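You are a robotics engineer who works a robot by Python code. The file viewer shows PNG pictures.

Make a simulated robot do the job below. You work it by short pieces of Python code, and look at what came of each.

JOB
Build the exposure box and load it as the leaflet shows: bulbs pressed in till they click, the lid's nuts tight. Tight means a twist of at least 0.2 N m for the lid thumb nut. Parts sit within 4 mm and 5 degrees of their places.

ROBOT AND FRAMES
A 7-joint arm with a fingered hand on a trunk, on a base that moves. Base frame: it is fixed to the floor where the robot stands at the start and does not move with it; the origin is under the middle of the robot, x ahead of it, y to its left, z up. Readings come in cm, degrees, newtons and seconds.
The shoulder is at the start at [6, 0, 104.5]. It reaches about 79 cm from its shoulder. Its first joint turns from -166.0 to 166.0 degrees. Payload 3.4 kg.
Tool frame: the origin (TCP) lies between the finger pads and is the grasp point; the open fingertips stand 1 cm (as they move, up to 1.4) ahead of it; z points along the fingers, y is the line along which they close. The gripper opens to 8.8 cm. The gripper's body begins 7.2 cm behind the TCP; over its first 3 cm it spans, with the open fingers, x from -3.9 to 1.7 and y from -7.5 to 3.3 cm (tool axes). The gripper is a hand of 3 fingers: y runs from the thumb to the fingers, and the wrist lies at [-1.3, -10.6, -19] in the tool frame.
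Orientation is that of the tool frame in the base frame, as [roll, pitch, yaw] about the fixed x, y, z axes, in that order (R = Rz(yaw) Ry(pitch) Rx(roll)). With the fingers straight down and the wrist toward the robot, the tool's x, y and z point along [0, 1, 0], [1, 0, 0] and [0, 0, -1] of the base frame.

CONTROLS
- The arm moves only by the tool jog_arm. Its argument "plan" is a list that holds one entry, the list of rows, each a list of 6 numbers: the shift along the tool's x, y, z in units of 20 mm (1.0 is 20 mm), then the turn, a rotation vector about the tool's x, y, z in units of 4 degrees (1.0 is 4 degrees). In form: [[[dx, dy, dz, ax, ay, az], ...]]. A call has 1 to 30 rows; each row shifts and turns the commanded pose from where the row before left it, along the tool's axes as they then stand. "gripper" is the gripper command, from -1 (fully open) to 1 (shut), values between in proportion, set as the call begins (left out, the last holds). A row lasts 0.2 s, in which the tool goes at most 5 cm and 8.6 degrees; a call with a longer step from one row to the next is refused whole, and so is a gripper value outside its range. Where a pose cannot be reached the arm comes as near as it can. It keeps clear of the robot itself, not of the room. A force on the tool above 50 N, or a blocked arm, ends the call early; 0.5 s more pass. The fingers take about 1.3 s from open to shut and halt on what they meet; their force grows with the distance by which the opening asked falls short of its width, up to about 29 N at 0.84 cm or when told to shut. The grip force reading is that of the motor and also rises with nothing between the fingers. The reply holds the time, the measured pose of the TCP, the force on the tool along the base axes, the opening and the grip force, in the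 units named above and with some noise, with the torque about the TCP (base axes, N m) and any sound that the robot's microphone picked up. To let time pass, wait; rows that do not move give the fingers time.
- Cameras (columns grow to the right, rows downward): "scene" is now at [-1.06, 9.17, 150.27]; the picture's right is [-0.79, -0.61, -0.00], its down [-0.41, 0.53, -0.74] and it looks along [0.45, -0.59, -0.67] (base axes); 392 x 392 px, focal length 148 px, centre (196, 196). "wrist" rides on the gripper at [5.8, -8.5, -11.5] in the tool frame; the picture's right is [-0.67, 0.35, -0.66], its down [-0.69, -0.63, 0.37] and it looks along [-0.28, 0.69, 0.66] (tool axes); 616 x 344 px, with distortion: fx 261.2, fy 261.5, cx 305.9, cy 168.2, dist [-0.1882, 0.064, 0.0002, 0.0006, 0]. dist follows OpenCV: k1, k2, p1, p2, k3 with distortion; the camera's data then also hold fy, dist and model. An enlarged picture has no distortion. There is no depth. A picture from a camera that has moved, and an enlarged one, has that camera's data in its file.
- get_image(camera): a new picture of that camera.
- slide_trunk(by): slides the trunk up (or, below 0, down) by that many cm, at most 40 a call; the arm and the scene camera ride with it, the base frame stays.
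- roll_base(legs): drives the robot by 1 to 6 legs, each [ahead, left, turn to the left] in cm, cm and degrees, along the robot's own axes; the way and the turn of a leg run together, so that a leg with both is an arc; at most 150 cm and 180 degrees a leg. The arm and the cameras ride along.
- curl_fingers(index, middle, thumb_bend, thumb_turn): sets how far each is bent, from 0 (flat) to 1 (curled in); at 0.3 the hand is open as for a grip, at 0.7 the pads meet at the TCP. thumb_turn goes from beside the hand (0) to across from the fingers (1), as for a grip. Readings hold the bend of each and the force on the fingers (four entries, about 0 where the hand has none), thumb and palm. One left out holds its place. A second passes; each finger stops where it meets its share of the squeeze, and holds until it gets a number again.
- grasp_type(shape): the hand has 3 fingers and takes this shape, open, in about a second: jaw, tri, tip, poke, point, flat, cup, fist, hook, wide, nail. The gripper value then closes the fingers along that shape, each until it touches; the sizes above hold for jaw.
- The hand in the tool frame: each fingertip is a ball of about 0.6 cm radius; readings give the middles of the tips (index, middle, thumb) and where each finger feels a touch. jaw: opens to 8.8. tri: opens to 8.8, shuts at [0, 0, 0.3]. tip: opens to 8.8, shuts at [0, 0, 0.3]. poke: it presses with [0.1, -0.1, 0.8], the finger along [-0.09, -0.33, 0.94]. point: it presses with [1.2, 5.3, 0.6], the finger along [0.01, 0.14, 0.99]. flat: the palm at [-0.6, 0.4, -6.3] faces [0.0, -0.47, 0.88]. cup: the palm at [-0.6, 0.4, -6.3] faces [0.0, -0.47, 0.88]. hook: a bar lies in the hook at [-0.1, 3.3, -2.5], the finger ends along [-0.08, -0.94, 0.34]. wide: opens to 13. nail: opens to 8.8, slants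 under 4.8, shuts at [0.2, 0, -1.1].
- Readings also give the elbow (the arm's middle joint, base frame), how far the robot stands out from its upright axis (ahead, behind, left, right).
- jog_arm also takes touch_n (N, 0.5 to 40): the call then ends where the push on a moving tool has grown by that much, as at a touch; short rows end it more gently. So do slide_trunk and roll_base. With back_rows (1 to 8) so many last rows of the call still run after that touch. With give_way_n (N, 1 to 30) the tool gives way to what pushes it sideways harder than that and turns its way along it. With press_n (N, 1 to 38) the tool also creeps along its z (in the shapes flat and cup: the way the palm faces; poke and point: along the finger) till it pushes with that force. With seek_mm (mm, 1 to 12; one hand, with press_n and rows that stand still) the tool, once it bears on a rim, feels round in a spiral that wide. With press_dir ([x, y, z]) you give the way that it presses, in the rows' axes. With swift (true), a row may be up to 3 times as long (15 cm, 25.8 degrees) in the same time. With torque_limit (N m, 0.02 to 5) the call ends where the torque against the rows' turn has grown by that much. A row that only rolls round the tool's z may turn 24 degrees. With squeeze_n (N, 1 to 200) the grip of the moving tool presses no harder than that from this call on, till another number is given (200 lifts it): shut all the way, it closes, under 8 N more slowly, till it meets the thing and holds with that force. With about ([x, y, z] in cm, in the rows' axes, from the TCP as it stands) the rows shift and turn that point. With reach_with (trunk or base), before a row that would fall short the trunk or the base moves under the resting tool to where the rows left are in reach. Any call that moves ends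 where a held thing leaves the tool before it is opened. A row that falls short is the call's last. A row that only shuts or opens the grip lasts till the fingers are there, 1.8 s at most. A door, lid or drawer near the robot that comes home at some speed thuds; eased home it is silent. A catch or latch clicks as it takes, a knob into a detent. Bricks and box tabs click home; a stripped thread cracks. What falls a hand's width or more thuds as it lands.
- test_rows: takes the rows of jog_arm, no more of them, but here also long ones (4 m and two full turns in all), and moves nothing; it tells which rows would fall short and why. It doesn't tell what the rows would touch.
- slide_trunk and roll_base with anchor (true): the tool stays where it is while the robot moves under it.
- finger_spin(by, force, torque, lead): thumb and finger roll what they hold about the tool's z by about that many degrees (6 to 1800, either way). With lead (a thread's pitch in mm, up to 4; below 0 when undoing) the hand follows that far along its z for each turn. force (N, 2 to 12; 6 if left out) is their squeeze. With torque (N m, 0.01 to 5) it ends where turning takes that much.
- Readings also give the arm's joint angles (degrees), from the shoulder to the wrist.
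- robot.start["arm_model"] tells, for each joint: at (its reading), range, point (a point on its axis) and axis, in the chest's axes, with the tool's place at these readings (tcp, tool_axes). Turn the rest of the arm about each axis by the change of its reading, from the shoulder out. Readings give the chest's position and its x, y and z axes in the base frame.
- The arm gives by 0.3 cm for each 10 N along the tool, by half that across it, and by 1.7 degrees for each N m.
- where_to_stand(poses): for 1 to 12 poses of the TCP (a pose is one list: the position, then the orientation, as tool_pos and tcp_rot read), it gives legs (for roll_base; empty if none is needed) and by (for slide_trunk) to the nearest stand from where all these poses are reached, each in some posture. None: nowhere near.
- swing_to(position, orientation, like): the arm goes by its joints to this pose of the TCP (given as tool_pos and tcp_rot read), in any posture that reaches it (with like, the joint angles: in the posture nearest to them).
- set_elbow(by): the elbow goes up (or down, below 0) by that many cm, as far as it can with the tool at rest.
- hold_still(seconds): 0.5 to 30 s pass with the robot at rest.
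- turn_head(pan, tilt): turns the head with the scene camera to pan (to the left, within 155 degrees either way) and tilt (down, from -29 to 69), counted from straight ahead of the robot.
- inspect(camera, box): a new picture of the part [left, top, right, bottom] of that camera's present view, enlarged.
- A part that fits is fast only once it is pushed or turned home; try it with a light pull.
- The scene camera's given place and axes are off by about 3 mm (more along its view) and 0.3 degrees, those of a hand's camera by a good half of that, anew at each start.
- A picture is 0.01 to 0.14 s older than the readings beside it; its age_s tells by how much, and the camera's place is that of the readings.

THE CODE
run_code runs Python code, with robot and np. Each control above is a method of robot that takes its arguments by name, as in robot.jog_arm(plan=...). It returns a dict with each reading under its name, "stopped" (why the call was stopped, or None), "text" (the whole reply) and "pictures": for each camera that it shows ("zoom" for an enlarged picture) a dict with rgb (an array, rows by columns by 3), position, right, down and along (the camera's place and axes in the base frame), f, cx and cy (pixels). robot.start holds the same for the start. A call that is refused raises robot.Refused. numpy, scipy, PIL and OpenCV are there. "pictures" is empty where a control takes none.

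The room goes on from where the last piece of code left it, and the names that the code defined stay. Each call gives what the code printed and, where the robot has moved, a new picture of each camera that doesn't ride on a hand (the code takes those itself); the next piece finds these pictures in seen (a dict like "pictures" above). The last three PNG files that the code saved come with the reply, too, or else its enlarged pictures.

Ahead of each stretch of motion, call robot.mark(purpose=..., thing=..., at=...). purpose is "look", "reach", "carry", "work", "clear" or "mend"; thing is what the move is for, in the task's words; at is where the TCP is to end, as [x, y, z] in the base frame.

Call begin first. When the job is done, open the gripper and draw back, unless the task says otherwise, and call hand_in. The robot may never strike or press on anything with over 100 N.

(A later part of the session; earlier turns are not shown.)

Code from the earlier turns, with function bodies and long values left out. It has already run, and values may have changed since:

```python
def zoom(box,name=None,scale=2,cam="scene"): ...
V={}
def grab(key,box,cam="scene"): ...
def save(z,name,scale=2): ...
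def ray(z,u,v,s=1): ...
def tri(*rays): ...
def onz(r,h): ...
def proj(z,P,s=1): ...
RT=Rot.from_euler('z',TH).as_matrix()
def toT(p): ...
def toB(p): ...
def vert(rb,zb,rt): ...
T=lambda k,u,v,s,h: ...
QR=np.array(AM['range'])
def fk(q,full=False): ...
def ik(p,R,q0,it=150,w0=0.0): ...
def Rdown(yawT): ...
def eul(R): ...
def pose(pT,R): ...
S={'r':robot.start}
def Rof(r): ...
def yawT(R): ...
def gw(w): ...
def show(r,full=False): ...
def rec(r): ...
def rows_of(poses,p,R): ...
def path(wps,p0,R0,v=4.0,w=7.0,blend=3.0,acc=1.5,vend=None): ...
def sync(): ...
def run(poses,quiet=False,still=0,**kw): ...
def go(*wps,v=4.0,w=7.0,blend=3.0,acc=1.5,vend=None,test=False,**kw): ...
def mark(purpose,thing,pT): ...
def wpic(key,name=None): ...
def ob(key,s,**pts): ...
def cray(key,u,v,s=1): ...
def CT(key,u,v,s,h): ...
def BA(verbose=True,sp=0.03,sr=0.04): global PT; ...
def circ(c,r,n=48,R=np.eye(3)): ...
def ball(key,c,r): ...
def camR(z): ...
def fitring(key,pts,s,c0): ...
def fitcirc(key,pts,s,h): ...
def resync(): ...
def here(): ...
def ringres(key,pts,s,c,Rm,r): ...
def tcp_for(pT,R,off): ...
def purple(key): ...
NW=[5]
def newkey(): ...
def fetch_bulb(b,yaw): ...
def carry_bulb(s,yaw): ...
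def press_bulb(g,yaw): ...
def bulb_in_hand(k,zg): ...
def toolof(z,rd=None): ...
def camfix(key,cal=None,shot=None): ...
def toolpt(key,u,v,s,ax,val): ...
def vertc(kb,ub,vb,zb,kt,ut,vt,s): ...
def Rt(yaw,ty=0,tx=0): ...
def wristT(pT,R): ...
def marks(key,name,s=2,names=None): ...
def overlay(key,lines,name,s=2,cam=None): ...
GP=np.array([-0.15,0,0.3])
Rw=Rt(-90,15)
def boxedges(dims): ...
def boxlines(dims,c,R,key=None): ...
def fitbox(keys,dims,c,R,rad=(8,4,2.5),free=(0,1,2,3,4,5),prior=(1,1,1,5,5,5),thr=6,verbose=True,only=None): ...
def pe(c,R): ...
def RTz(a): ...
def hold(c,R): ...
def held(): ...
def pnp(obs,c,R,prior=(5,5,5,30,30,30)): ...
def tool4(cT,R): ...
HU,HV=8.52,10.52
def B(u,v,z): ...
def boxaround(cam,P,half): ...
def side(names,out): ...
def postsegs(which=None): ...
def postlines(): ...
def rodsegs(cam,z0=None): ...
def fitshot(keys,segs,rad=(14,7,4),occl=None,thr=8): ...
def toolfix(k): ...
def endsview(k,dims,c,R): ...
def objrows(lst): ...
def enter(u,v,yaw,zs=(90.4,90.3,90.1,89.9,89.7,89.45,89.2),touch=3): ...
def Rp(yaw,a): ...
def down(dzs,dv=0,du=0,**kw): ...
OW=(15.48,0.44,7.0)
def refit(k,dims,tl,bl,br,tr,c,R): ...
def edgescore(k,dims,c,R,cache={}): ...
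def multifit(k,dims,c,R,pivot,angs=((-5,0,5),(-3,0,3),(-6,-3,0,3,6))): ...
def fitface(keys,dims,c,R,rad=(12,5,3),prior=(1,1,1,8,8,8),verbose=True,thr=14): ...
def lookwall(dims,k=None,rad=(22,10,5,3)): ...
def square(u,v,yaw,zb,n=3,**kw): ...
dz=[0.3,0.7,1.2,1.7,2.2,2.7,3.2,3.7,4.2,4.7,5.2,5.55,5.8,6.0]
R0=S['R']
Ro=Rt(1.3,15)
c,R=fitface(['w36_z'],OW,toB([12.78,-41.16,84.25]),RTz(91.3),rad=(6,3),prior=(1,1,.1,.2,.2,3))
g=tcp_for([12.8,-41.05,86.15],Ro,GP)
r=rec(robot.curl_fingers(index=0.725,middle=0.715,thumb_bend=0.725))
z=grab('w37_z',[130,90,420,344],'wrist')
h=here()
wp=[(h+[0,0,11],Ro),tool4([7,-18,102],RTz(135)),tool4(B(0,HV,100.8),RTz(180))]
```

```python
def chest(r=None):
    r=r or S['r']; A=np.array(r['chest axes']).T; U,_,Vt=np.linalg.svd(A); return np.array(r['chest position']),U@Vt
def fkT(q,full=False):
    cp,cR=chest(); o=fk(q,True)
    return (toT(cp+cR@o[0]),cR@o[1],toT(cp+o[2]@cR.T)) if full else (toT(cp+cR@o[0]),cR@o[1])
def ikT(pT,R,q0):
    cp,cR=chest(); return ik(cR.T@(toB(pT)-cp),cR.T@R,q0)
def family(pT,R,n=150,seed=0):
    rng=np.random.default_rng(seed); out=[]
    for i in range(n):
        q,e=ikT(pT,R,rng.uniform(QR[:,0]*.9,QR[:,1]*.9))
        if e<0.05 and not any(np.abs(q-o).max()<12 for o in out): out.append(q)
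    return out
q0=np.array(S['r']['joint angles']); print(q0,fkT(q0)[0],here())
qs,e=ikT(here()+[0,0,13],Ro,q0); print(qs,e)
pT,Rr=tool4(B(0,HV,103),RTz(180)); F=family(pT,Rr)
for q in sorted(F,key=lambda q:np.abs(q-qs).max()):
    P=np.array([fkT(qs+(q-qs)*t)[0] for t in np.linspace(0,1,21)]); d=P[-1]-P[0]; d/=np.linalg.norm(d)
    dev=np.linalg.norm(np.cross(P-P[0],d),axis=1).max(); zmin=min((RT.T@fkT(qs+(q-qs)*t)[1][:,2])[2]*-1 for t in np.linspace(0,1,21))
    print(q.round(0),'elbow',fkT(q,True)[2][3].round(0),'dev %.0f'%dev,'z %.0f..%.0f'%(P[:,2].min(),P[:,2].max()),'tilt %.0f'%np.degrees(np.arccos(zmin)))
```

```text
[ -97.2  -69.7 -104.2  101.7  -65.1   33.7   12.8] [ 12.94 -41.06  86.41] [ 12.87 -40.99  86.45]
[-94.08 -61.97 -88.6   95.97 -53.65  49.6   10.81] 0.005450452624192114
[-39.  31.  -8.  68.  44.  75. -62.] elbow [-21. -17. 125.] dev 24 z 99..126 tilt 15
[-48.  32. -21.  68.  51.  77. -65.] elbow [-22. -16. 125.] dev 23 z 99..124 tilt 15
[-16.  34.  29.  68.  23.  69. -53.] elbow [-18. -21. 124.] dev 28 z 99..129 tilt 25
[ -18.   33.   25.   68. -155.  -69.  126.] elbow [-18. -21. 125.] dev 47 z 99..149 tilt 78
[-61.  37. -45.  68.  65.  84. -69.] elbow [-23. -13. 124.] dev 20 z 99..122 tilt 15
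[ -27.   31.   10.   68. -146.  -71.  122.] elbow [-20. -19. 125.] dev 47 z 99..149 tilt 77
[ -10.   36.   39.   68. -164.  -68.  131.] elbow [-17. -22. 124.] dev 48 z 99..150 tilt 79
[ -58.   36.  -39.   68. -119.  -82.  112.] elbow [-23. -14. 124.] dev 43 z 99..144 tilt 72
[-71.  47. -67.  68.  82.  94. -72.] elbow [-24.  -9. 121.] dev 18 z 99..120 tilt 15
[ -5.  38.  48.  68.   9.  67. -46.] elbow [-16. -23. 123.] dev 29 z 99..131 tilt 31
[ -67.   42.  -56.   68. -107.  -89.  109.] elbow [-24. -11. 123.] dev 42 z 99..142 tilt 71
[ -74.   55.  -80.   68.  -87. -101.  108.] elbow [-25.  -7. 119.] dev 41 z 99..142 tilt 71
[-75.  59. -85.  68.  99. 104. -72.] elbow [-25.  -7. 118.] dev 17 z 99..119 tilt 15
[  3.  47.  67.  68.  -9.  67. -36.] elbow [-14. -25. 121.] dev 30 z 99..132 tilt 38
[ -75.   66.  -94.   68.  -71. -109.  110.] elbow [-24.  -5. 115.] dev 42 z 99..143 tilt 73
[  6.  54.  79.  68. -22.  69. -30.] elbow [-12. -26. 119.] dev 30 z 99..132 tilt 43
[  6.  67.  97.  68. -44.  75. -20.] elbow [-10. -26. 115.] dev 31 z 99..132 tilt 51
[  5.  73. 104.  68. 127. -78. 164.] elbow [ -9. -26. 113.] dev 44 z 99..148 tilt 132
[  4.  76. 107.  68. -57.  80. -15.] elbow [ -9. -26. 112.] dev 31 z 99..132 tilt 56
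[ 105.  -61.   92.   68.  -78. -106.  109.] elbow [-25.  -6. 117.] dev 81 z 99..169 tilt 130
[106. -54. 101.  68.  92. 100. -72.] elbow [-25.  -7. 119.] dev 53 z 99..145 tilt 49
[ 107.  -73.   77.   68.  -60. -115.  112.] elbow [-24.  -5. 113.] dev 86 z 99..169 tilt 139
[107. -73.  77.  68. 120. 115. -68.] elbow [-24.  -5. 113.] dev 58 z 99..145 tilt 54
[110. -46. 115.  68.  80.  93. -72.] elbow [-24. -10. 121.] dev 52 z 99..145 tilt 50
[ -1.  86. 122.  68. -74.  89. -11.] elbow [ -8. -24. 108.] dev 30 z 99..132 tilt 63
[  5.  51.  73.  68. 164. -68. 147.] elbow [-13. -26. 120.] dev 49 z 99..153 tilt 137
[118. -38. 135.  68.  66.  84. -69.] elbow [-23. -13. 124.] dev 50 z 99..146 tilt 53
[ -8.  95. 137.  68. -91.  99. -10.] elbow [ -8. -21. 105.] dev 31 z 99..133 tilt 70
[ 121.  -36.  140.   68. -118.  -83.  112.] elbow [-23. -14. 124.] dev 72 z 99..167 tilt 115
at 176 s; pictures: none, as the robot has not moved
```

```python
c,R=fitface(['w37_z'],OW,*held(),rad=(18,8,4,3)); hold(c,R); print(pe(c,R))
mark('carry','orange wall',[-0.6,10,88.7])
r=go((here()+[0,0,13],Ro),v=4); print(r['fingertips'],r['finger forces'])
pT,Rr=tool4(B(0,HV,102),RTz(180)); ps=pose(pT,Rr)
r=rec(robot.swing_to(position=ps[:3],orientation=ps[3:],like=[-68,44,-60,68,77,91,-71])); show(r); print(r['joint angles'],r['fingertips'],r['finger forces'])
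resync(); wpic('w38'); z=grab('w38_z',[130,90,420,344],'wrist'); NW[0]=38
c,R=fitface(['w38_z'],OW,*held(),rad=(18,8,4,3)); print(pe(c,R)); overlay('w38_z',boxlines(OW,c,R,'w38_z')+postlines(),'a.png')
```

```text
face n 174 inl 148 dx [-0.45  0.16  0.81 -6.94 -3.23 -1.36]
c [ 12.65 -41.49  84.92] rpy(T) [-7.   -3.28 90.12]
t178.2 T [ 12.96 -40.98  99.55] yaw 0.9 z [0.002, 0.261, -0.965] F [-0.93 -0.86 -0.5 ] M [-0.02 -0.01 -0.01] w 0.0 gf 11.5 stop: None | touch: [[0.61, 0.13, 0.22], [-0.82, 0.04, 0.35], [0.0, -0.31, 0.19]] / joints allow a turn about the tool's z of: [130.0, -90.0]
[[0.48, 0.66, 0.1], [-0.89, 0.46, 0.16], [0.12, -0.74, 0.26]] [6.0, 5.1, 0.0, 0.0, 11.2, 0.1]
Traceback (most recent call last):
  File "code80", line 5, in <module>
    r=rec(robot.swing_to(position=ps[:3],orientation=ps[3:],like=[-68,44,-60,68,77,91,-71])); show(r); print(r['joint angles'],r['fingertips'],r['finger forces'])
          ~~~~~~~~~~~~~~^^^^^^^^^^^^^^^^^^^^^^^^^^^^^^^^^^^^^^^^^^^^^^^^^^^^^^^^^^^^^^^^^^^
Refused: it found no way there; nothing moved
at 178 s; pictures: scene
```

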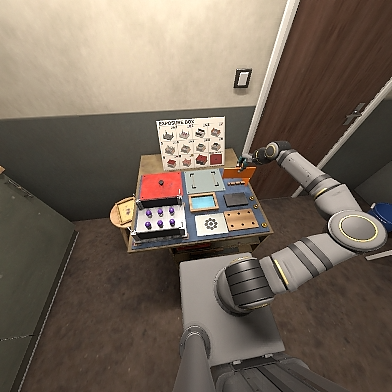

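```python
qs=np.array(S['r']['joint angles']); print(qs)
def arc(q):
    P=np.array([fkT(qs+(q-qs)*t)[0] for t in np.linspace(0,1,21)]); L=P[0]+np.linspace(0,1,21)[:,None]*(P[-1]-P[0]); d=P[-1]-P[0]; d/=np.linalg.norm(d)
    return np.linalg.norm(np.cross(P-P[0],d),axis=1).max().round(1),np.linalg.norm(P-L,axis=1).max().round(1),P[:,2].min().round(1),P[:,2].max().round(1)
for cT,yaw in [(B(0,HV,102),180),(B(0,HV,108),180),([3,0,106],165),([5,-10,108],150)]:
    pT,Rr=tool4(cT,RTz(yaw))
    for seed in ([-61,37,-45,68,65,84,-69],[-71,47,-67,68,82,94,-72],[-75,59,-85,68,99,104,-72]):
        q,e=ikT(pT,Rr,seed); print(np.round(cT),q.round(0),round(e,2),arc(q))
resync(); wpic('w38'); z=grab('w38_z',[130,90,420,344],'wrist'); NW[0]=38; save(z,'a.png')
```

```text
[-94.1 -61.7 -88.5  95.8 -53.5  49.5  11.1]
[ -1.  10. 102.] [-65.  39. -46.  67.  59.  83. -67.] 0.0 (np.float64(20.3), np.float64(20.6), np.float64(99.7), np.float64(121.5))
[ -1.  10. 102.] [-75.  50. -69.  67.  77.  92. -71.] 0.0 (np.float64(18.1), np.float64(18.6), np.float64(99.7), np.float64(119.5))
[ -1.  10. 102.] [-78.  62. -88.  67.  95. 103. -72.] 0.0 (np.float64(17.5), np.float64(18.0), np.float64(99.7), np.float64(118.9))
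[ -1.  10. 108.] [-62.  39. -47.  55.  59.  91. -60.] 0.0 (np.float64(21.3), np.float64(21.6), np.float64(99.7), np.float64(125.2))
[ -1.  10. 108.] [-69.  48. -70.  55.  77.  99. -63.] 0.0 (np.float64(19.7), np.float64(20.1), np.float64(99.7), np.float64(123.8))
[ -1.  10. 108.] [-72.  57. -88.  55.  95. 107. -64.] 0.0 (np.float64(19.4), np.float64(19.9), np.float64(99.7), np.float64(123.7))
[  3   0 106] [-63.  29. -54.  77.  55.  83. -65.] 0.0 (np.float64(15.6), np.float64(15.8), np.float64(99.7), np.float64(118.6))
[  3   0 106] [-73.  42. -78.  77.  72.  93. -70.] 0.0 (np.float64(13.5), np.float64(13.7), np.float64(99.7), np.float64(116.5))
[  3   0 106] [-74.  56. -95.  77.  90. 106. -72.] 0.0 (np.float64(13.5), np.float64(13.8), np.float64(99.7), np.float64(116.3))
[  5 -10 108] [-61.  20. -62.  85.  50.  81. -62.] 0.0 (np.float64(12.2), np.float64(12.2), np.float64(99.7), np.float64(116.0))
[  5 -10 108] [-70.  36. -86.  85.  68.  93. -69.] 0.0 (np.float64(10.7), np.float64(10.7), np.float64(99.7), np.float64(114.1))
[  5 -10 108] [ -69.   53. -101.   85.   86.  107.  -73.] 0.01 (np.float64(11.8), np.float64(11.9), np.float64(99.7), np.float64(114.3))
at 178 s; pictures: a.png
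```

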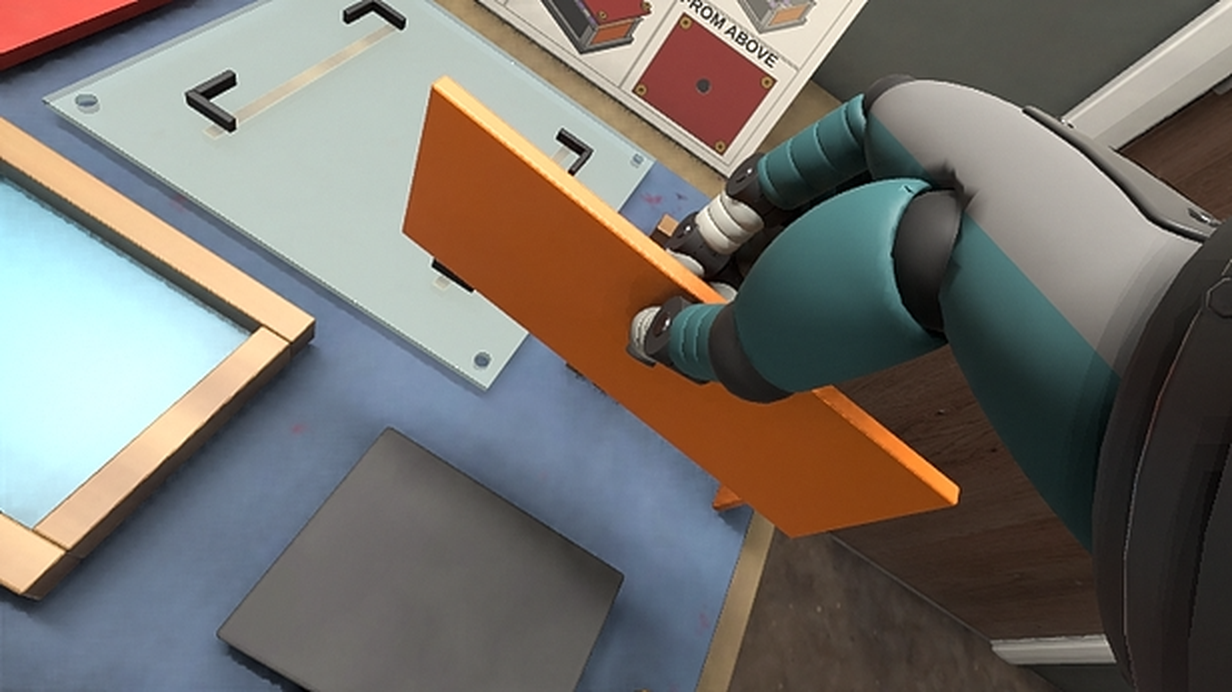

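```python
c,R=refit('w38',OW,(432,87),(403,231),(793,537),(959,505),toB([12.9,-41,97.2]),RTz(87))
c,R=fitface(['w38_z'],OW,c,R,rad=(4,3)); hold(c,R); print(pe(c,R))
pT,Rr=tool4([2,2,104.5],RTz(168)); ps=pose(pT,Rr); q,e=ikT(pT,Rr,[-66,36,-64,77,64,88,-68]); print(q,arc(q))
r=rec(robot.swing_to(position=ps[:3],orientation=ps[3:],like=[float(x) for x in q])); show(r); print(r['joint angles'],r['fingertips'],r['finger forces'])
resync(); wpic('w39'); z=grab('w39_z',[130,90,420,344],'wrist'); NW[0]=39
c,R=fitface(['w39_z'],OW,*held(),rad=(10,4,3)); print(pe(c,R)); overlay('w39_z',boxlines(OW,c,R,'w39_z')+postlines(),'a.png')
```

```text
pnp res 0.72
fit n 164 inl 169 dx [ 0.05  0.01 -0.02  0.55  0.18 -0.34]
c [ 13.   -41.13  97.35] rpy(T) [-2.27 -0.85 85.7 ] [ 13.72 -33.37  93.96] [ 12.56 -48.81  93.73]
[-0.68  0.05  2.11] [176.65 -14.16   5.34]
face n 198 inl 196 dx [-0.01 -0.   -0.06 -0.31 -0.03  0.03]
c [ 13.   -41.14  97.29] rpy(T) [-2.58 -0.89 85.73]
[-64.91  34.94 -60.96  76.61  67.03  89.77 -73.12] (np.float64(15.3), np.float64(15.4), np.float64(99.7), np.float64(117.9))
Traceback (most recent call last):
  File "code82", line 4, in <module>
    r=rec(robot.swing_to(position=ps[:3],orientation=ps[3:],like=[float(x) for x in q])); show(r); print(r['joint angles'],r['fingertips'],r['finger forces'])
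          ~~~~~~~~~~~~~~^^^^^^^^^^^^^^^^^^^^^^^^^^^^^^^^^^^^^^^^^^^^^^^^^^^^^^^^^^^^^^^
Refused: it found no way there; nothing moved
at 178 s; pictures: scene, a.png
```

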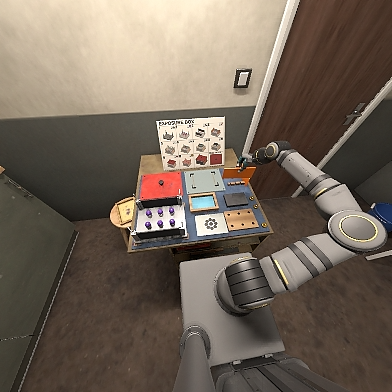

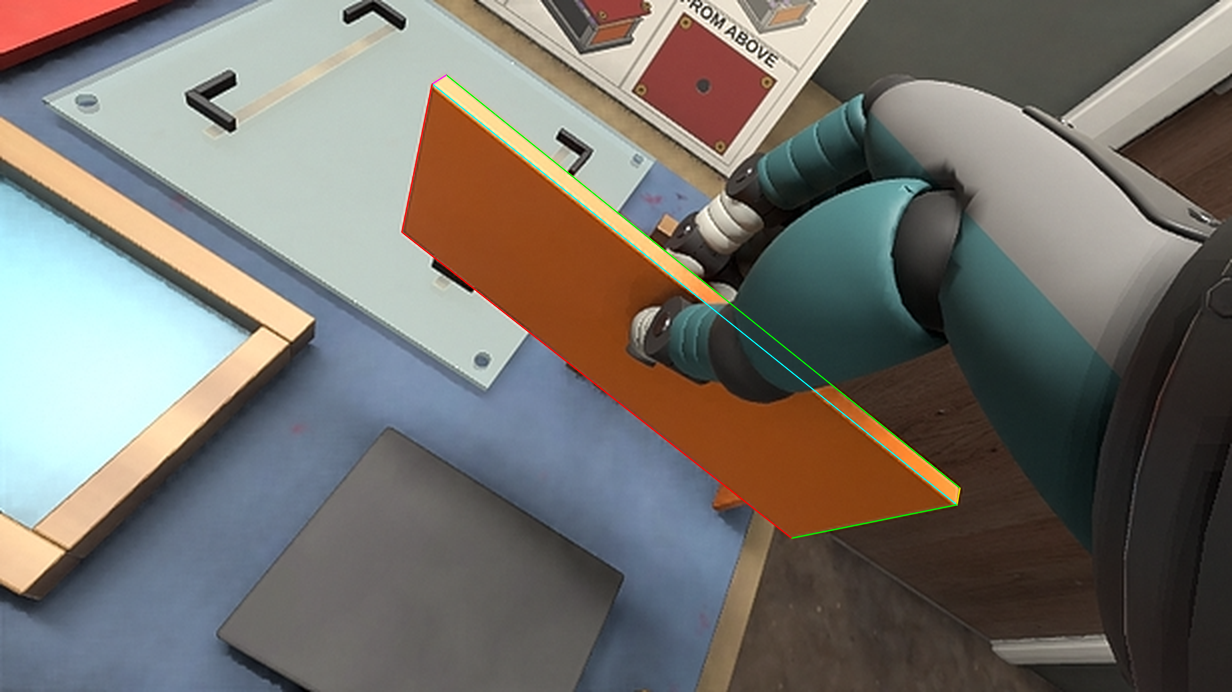

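```python
cands=[]
for cT,yaw in [([2,2,104.5],168),([4,-8,105],155),([6,-16,105],140),([8,-24,105],125)]:
    pT,Rr=tool4(cT,RTz(yaw))
    for seed in ([-55,28,-40,77,50,80,-62],[-40,22,-20,80,35,75,-50],[-20,22,5,85,20,70,-40],[0,25,30,85,0,70,-30]):
        q,e=ikT(pT,Rr,seed); a=arc(q); tl=max(np.degrees(np.arccos(-fkT(qs+(q-qs)*t)[1][2,2])) for t in np.linspace(0,1,21))
        print(cT,q.round(0),a[1],round(tl),fkT(q,True)[2][3].round(0))
        if e<0.05 and a[1]<19 and tl<30 and q[1]>10: cands.append((pT,Rr,q))
done=False
for pT,Rr,q in cands:
    ps=pose(pT,Rr)
    try: r=rec(robot.swing_to(position=ps[:3],orientation=ps[3:],like=[float(x) for x in q])); done=True; print('ok',q); break
    except robot.Refused as ex: print('refused',q.round(0),ex)
if done:
    show(r); print(r['joint angles'],r['fingertips'],r['finger forces'])
    resync(); wpic('w39'); z=grab('w39_z',[130,90,420,344],'wrist'); NW[0]=39
    c,R=fitface(['w39_z'],OW,*held(),rad=(10,4,3)); print(pe(c,R)); overlay('w39_z',boxlines(OW,c,R,'w39_z')+postlines(),'a.png')
```

```text
[2, 2, 104.5] [-52.  27. -38.  77.  54.  82. -69.] 18.0 15 [-23. -17. 126.]
[2, 2, 104.5] [-36.  24. -16.  77.  44.  77. -65.] 20.9 15 [-22. -20. 127.]
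[2, 2, 104.5] [-16.  23.  12.  77.  33.  73. -59.] 24.2 18 [-21. -23. 127.]
[2, 2, 104.5] [  5.  28.  42.  77.  18.  69. -51.] 27.0 26 [-19. -26. 126.]
[4, -8, 105] [-48.  18. -45.  88.  51.  80. -70.] 14.4 15 [-25. -21. 128.]
[4, -8, 105] [-30.  15. -22.  88.  44.  76. -67.] 17.7 15 [-25. -23. 129.]
[4, -8, 105] [ -7.  14.   5.  88.  37.  73. -63.] 21.5 15 [-24. -26. 129.]
[4, -8, 105] [ 19.  17.  37.  88.  27.  69. -57.] 25.2 22 [-24. -29. 129.]
[6, -16, 105] [-44.  15. -52.  93.  50.  76. -68.] 12.8 15 [-26. -23. 129.]
[6, -16, 105] [-25.  11. -29.  93.  44.  73. -65.] 16.3 15 [-26. -25. 129.]
[6, -16, 105] [ -1.  10.  -1.  93.  38.  70. -62.] 20.3 15 [-26. -27. 129.]
[6, -16, 105] [ 27.  11.  30.  93.  32.  68. -58.] 24.5 19 [-26. -29. 129.]
[8, -24, 105] [-37.  16. -58.  94.  52.  75. -66.] 12.5 15 [-25. -24. 129.]
[8, -24, 105] [-20.  11. -35.  94.  45.  71. -62.] 15.8 15 [-26. -26. 129.]
[8, -24, 105] [  5.  10.  -8.  94.  39.  68. -59.] 19.9 15 [-26. -28. 130.]
[8, -24, 105] [ 32.  10.  23.  94.  33.  66. -55.] 24.2 17 [-26. -30. 129.]
refused [-52.  27. -38.  77.  54.  82. -69.] it found no way there; nothing moved
refused [-48.  18. -45.  88.  51.  80. -70.] it found no way there; nothing moved
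refused [-30.  15. -22.  88.  44.  76. -67.] it found no way there; nothing moved
ok [-43.94  14.91 -51.86  93.09  50.02  76.48 -68.12]
t181.8 T [  5.89 -15.8  107.17] yaw 55.4 z [-0.229, 0.11, -0.967] F [-0.19 -0.31 -0.9 ] M [-0.01  0.02  0.  ] w 0.0 gf 10.6 stop: None | touch: [[0.59, 0.22, 0.21], [-0.8, 0.08, 0.19], [0.03, -0.25, 0.2]]
[-40.6, 14.6, -48.0, 92.5, 49.2, 76.2, -67.7] [[0.48, 0.66, 0.1], [-0.82, 0.45, 0.22], [0.12, -0.74, 0.26]] [6.0, 4.9, 0.0, 0.0, 10.9, 0.1]
face n 197 inl 194 dx [-0.01  0.01 -0.01  0.05  0.04 -0.54]
c [  5.99 -15.92 104.9 ] rpy(T) [ -0.     0.   139.63]
at 182 s; pictures: scene, a.png
```

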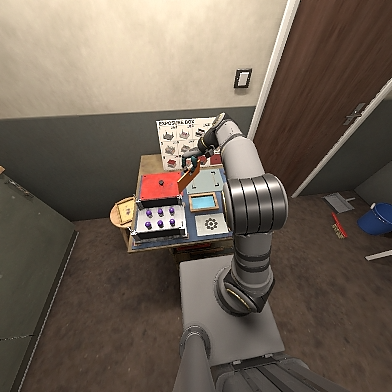

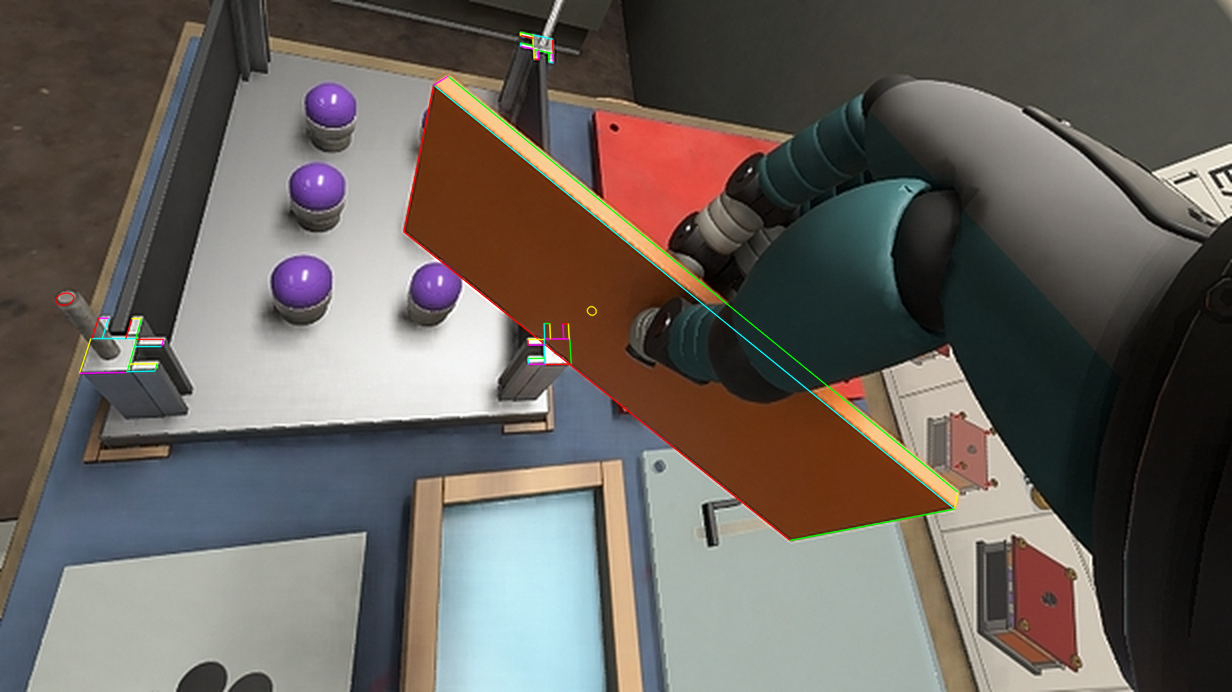

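```python
hold(c,R)
wp=[tool4(B(0,HV-1,102.5),Rp(178,0)),tool4(B(0,HV,99.5),Rp(180,0)),tool4(B(0,HV,93.95),Rp(180,0))]
go(*wp,test=True)
r=go(*wp,v=3.5,blend=1.5,vend=0.6,still=1); print(r['joint angles'],r['finger forces'])
c,R=lookwall(OW,rad=(10,5,3)); print(B(0,HV,0))
```

```text
11 every row is in reach
fingertips at the last pose, as now bent (base frame): [[59.9, 2.9, 96.2], [61.0, 2.4, 95.9], [59.8, 1.6, 96.1]]
t185.3 T [-0.64 10.1  96.34] yaw 95.5 z [-0.244, -0.065, -0.968] F [-0.08  0.18 -0.3 ] M [ 0.   -0.01 -0.02] w 0.0 gf 11.3 stop: None | touch: [[0.6, 0.17, 0.21], [-0.8, 0.15, 0.22], [0.01, -0.27, 0.19]] / joints allow a turn about the tool's z of: [150.0, -40.0]
[-51.2, 40.3, -25.8, 73.3, 56.2, 74.1, -77.6] [6.1, 4.9, 0.0, 0.0, 10.9, 0.1]
face n 200 inl 196 dx [-0.02  0.01  0.03  0.17  0.02 -0.17]
shot w40 [-0.12  0.02  0.01  0.   -0.01 -0.02] n 187 inl 178
face n 320 inl 308 dx [ 0.02  0.   -0.01  0.05  0.13 -0.2 ]
w40 c [-0.57  9.94 94.02] rpy(T) [  0.38   0.19 179.47] bottom ends [-8.3   9.99 90.49] [ 7.18  9.85 90.54]
  hold [-0.7   0.03  2.14] [176.38 -14.25   6.26]
[-0.63 10.    0.  ]
at 185 s; pictures: scene, a.png
```

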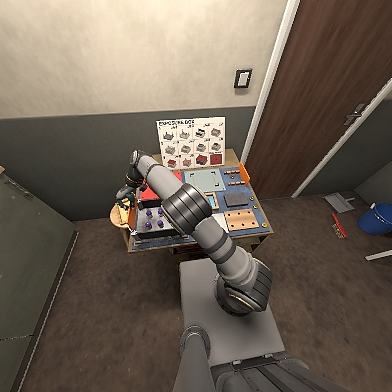

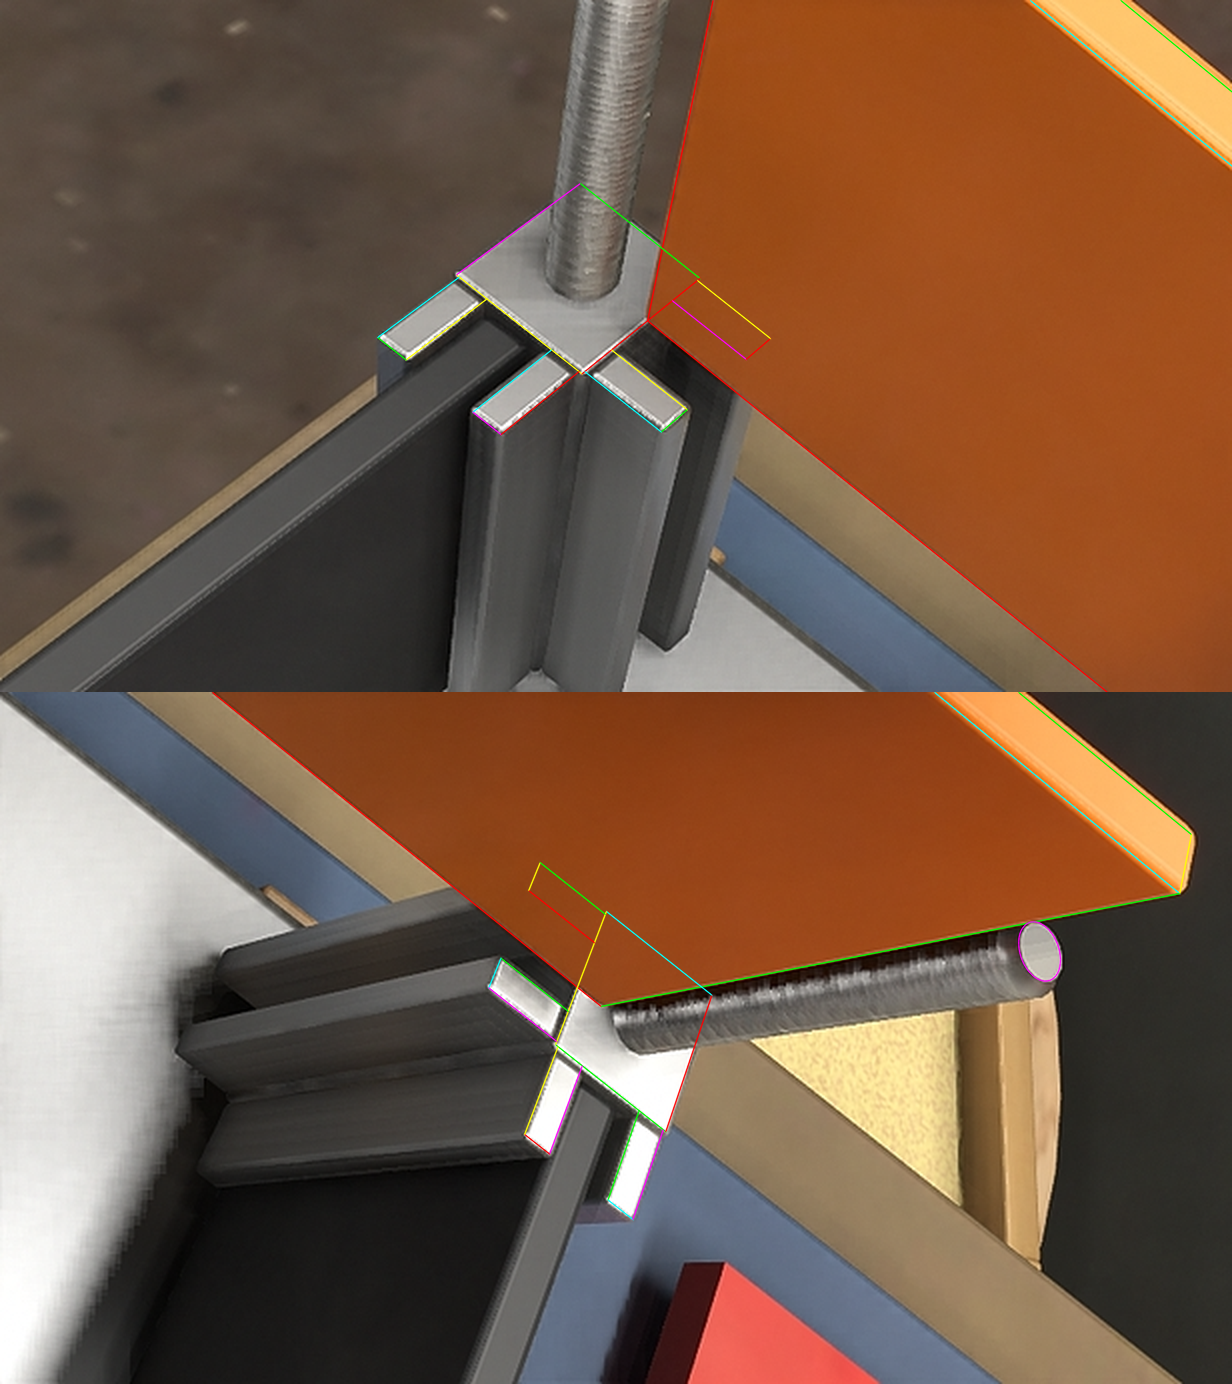

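```python
mark('work','orange wall',[-0.7,10.1,88.7])
r=run(objrows([(B(0,HV-0.02,z+3.5),Rp(180,0)) for z in (90.45,90.35,90.15,89.9,89.6,89.3,89.0)]),touch_n=3)
c,R=lookwall(OW,rad=(14,6,3))
```

```text
t187.4 T [-0.66 10.12 94.8 ] yaw 96.4 z [-0.25, -0.066, -0.966] F [ 0.8  -0.08 -0.3 ] M [ 0.   -0.01 -0.03] w 0.0 gf 11.2 stop: None | touch: [[0.54, 0.23, 0.23], [-0.78, 0.12, 0.21], [0.02, -0.33, 0.22]] / joints allow a turn about the tool's z of: [150.0, -40.0]
face n 195 inl 189 dx [-0.03 -0.02  0.01 -0.97 -0.22 -0.09]
shot w41 [-0.15  0.04  0.    0.   -0.01 -0.02] n 208 inl 192
face n 324 inl 303 dx [ 0.02 -0.   -0.03  0.08  0.16 -0.21]
w41 c [-0.62  9.99 92.44] rpy(T) [  -0.82   -0.3  -179.99] bottom ends [-8.38 10.04 88.98] [ 7.1  10.04 88.9 ]
  hold [-0.71  0.06  2.16] [175.42 -14.17   6.57]
at 187 s; pictures: scene, a.png
```

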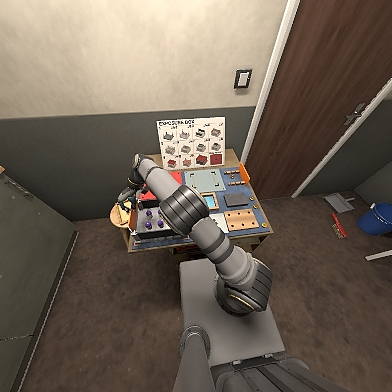

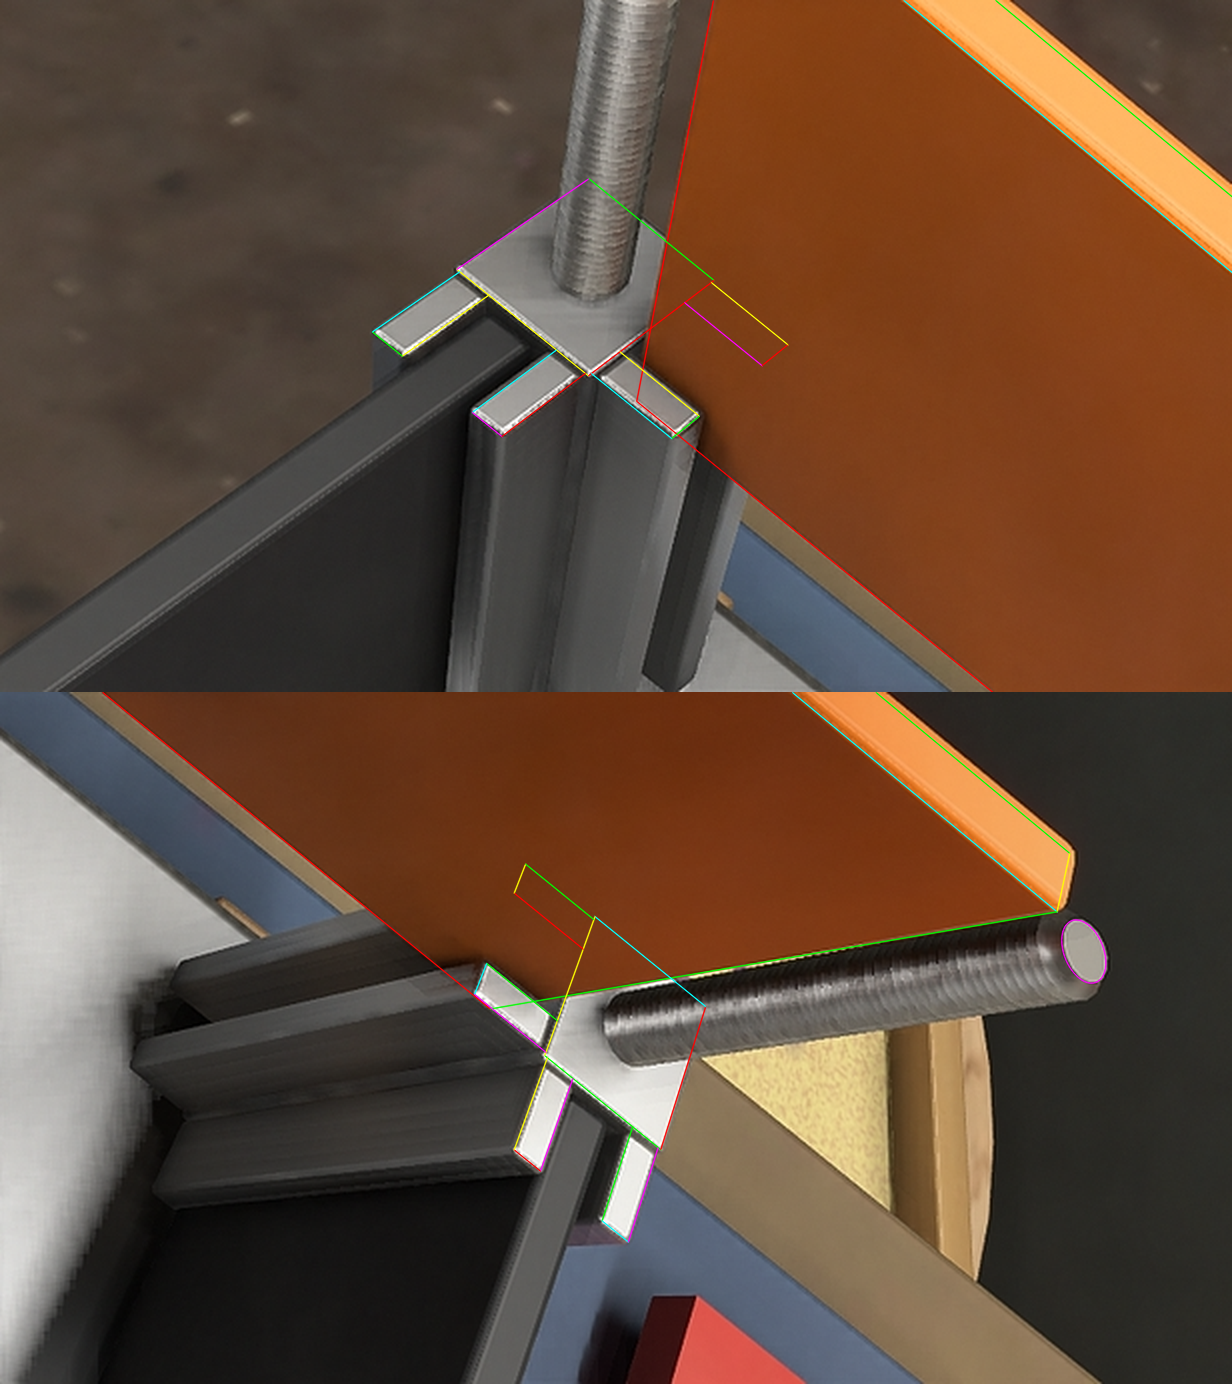

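```python
dz=[0.3,0.7,1.2,1.7,2.2,2.7,3.2,3.7,4.2,4.7,5.2,5.55,5.85,6.05]
r=down(dz,touch_n=8); print(r['joint angles'],r['finger forces']); assert not r['stopped']
resync(); wpic('w42'); NW[0]=42; z=grab('w42_z',[130,60,420,344],'wrist'); overlay('w42_z',postlines(),'b.png')
h=here(); R0=S['R']
g=tcp_for([24.77,-51.2,86.2],Rw,GP)
wp=[(h+[0,0,10],R0),([6,-8,100.5],Rt(35,15)),([16,-30,99],Rt(-35,15)),([23.5,-48,96],Rt(-87,15)),(g+[0,0,6],Rw),(g+[0,0,3.4],Rw)]
go(*wp,test=True,w=8)
```

```text
t190.7 T [-0.61  9.98 88.78] yaw 96.4 z [-0.25, -0.066, -0.966] F [-0.17  0.14 -0.7 ] M [ 0.04  0.01 -0.01] w 0.0 gf 10.9 stop: None | touch: [[0.6, 0.17, 0.15], [-0.75, 0.11, 0.23], [-0.06, -0.23, 0.22]] / joints allow a turn about the tool's z of: [160.0, -40.0]
[-50.0, 47.3, -23.8, 76.4, 60.9, 68.4, -86.1] [6.2, 5.2, 0.0, 0.0, 10.8, 0.0]
30 every row is in reach
fingertips at the last pose, as now bent (base frame): [[58.2, -64.7, 89.7], [57.1, -64.1, 89.4], [58.5, -63.4, 89.5]]
at 191 s; pictures: scene, b.png
```

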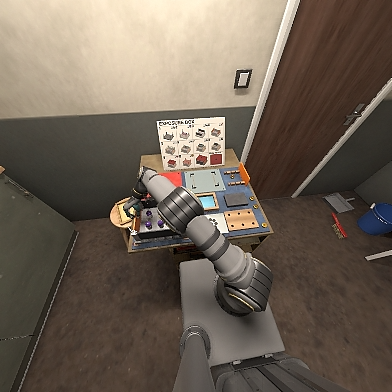

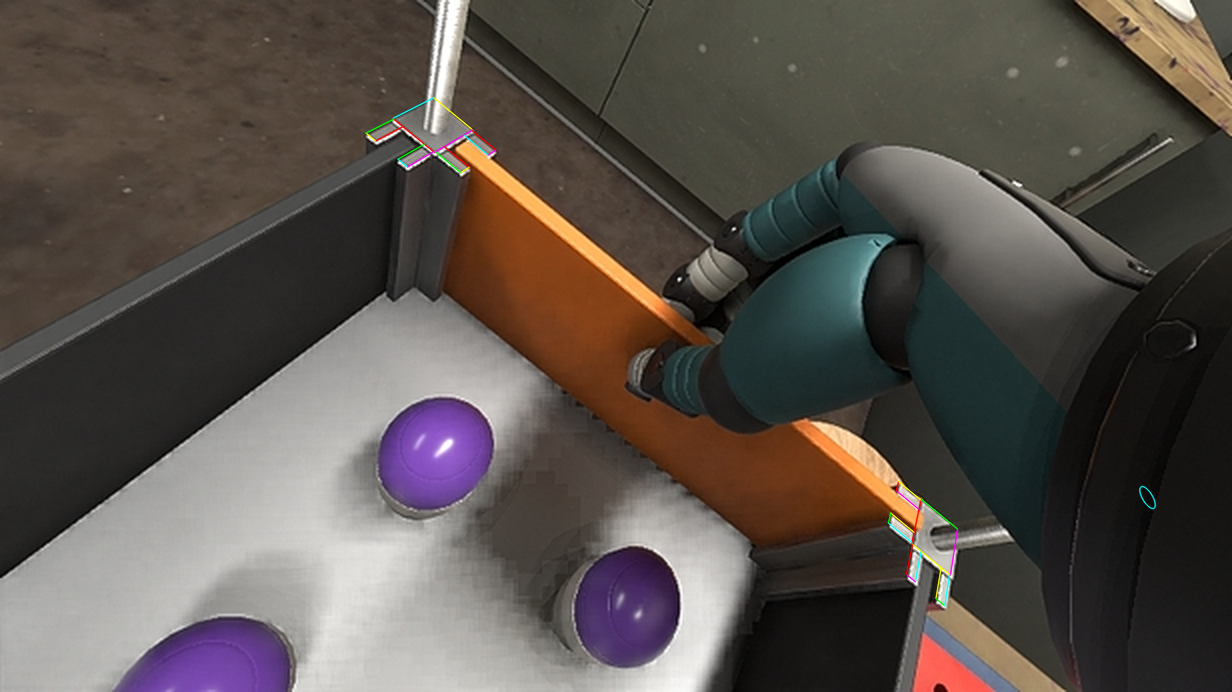

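```python
mark('clear','orange wall',h+[0,0,8])
run([],still=1,gripper=gw(2.2),quiet=True)
mark('reach','orange wall',g)
r=go(*wp,w=8,blend=3); print(resync()-g,r['joint angles'])
wpic('w43'); NW[0]=43; z=grab('w43_z',[130,90,420,344],'wrist')
c,R=fitface(['w43_z'],OW,toB([24.77,-51.25,84.2]),RTz(0.1),rad=(10,5,3),prior=(1,1,.1,3,.2,3)); print(pe(c,R),'top',toT(c+R@[0,0,3.5]))
overlay('w43_z',boxlines(OW,c,R,'w43_z'),'a.png'); save(V['w43'],'b.png')
z=grab('s43_box',[130,168,194,246]); save(z,'c.png',3)
```

```text
t198.6 T [ 24.65 -51.09  89.86] yaw -90.0 z [0.266, 0.005, -0.964] F [ 1.13  0.18 -0.1 ] M [ 0.02 -0.01  0.  ] w 2.14 gf 0.0 stop: None | joints allow a turn about the tool's z of: [10.0, -130.0]
[-0.21  0.03  3.35] [-12.9, 76.1, -72.2, 53.4, 42.4, 53.0, 67.9]
face n 187 inl 180 dx [-0.1  -0.    0.    3.22  0.08  0.09]
c [ 24.67 -51.25  84.2 ] rpy(T) [3.22 0.07 0.2 ] top [ 24.68 -51.45  87.7 ]
at 199 s; pictures: scene, a.png, b.png, c.png
```

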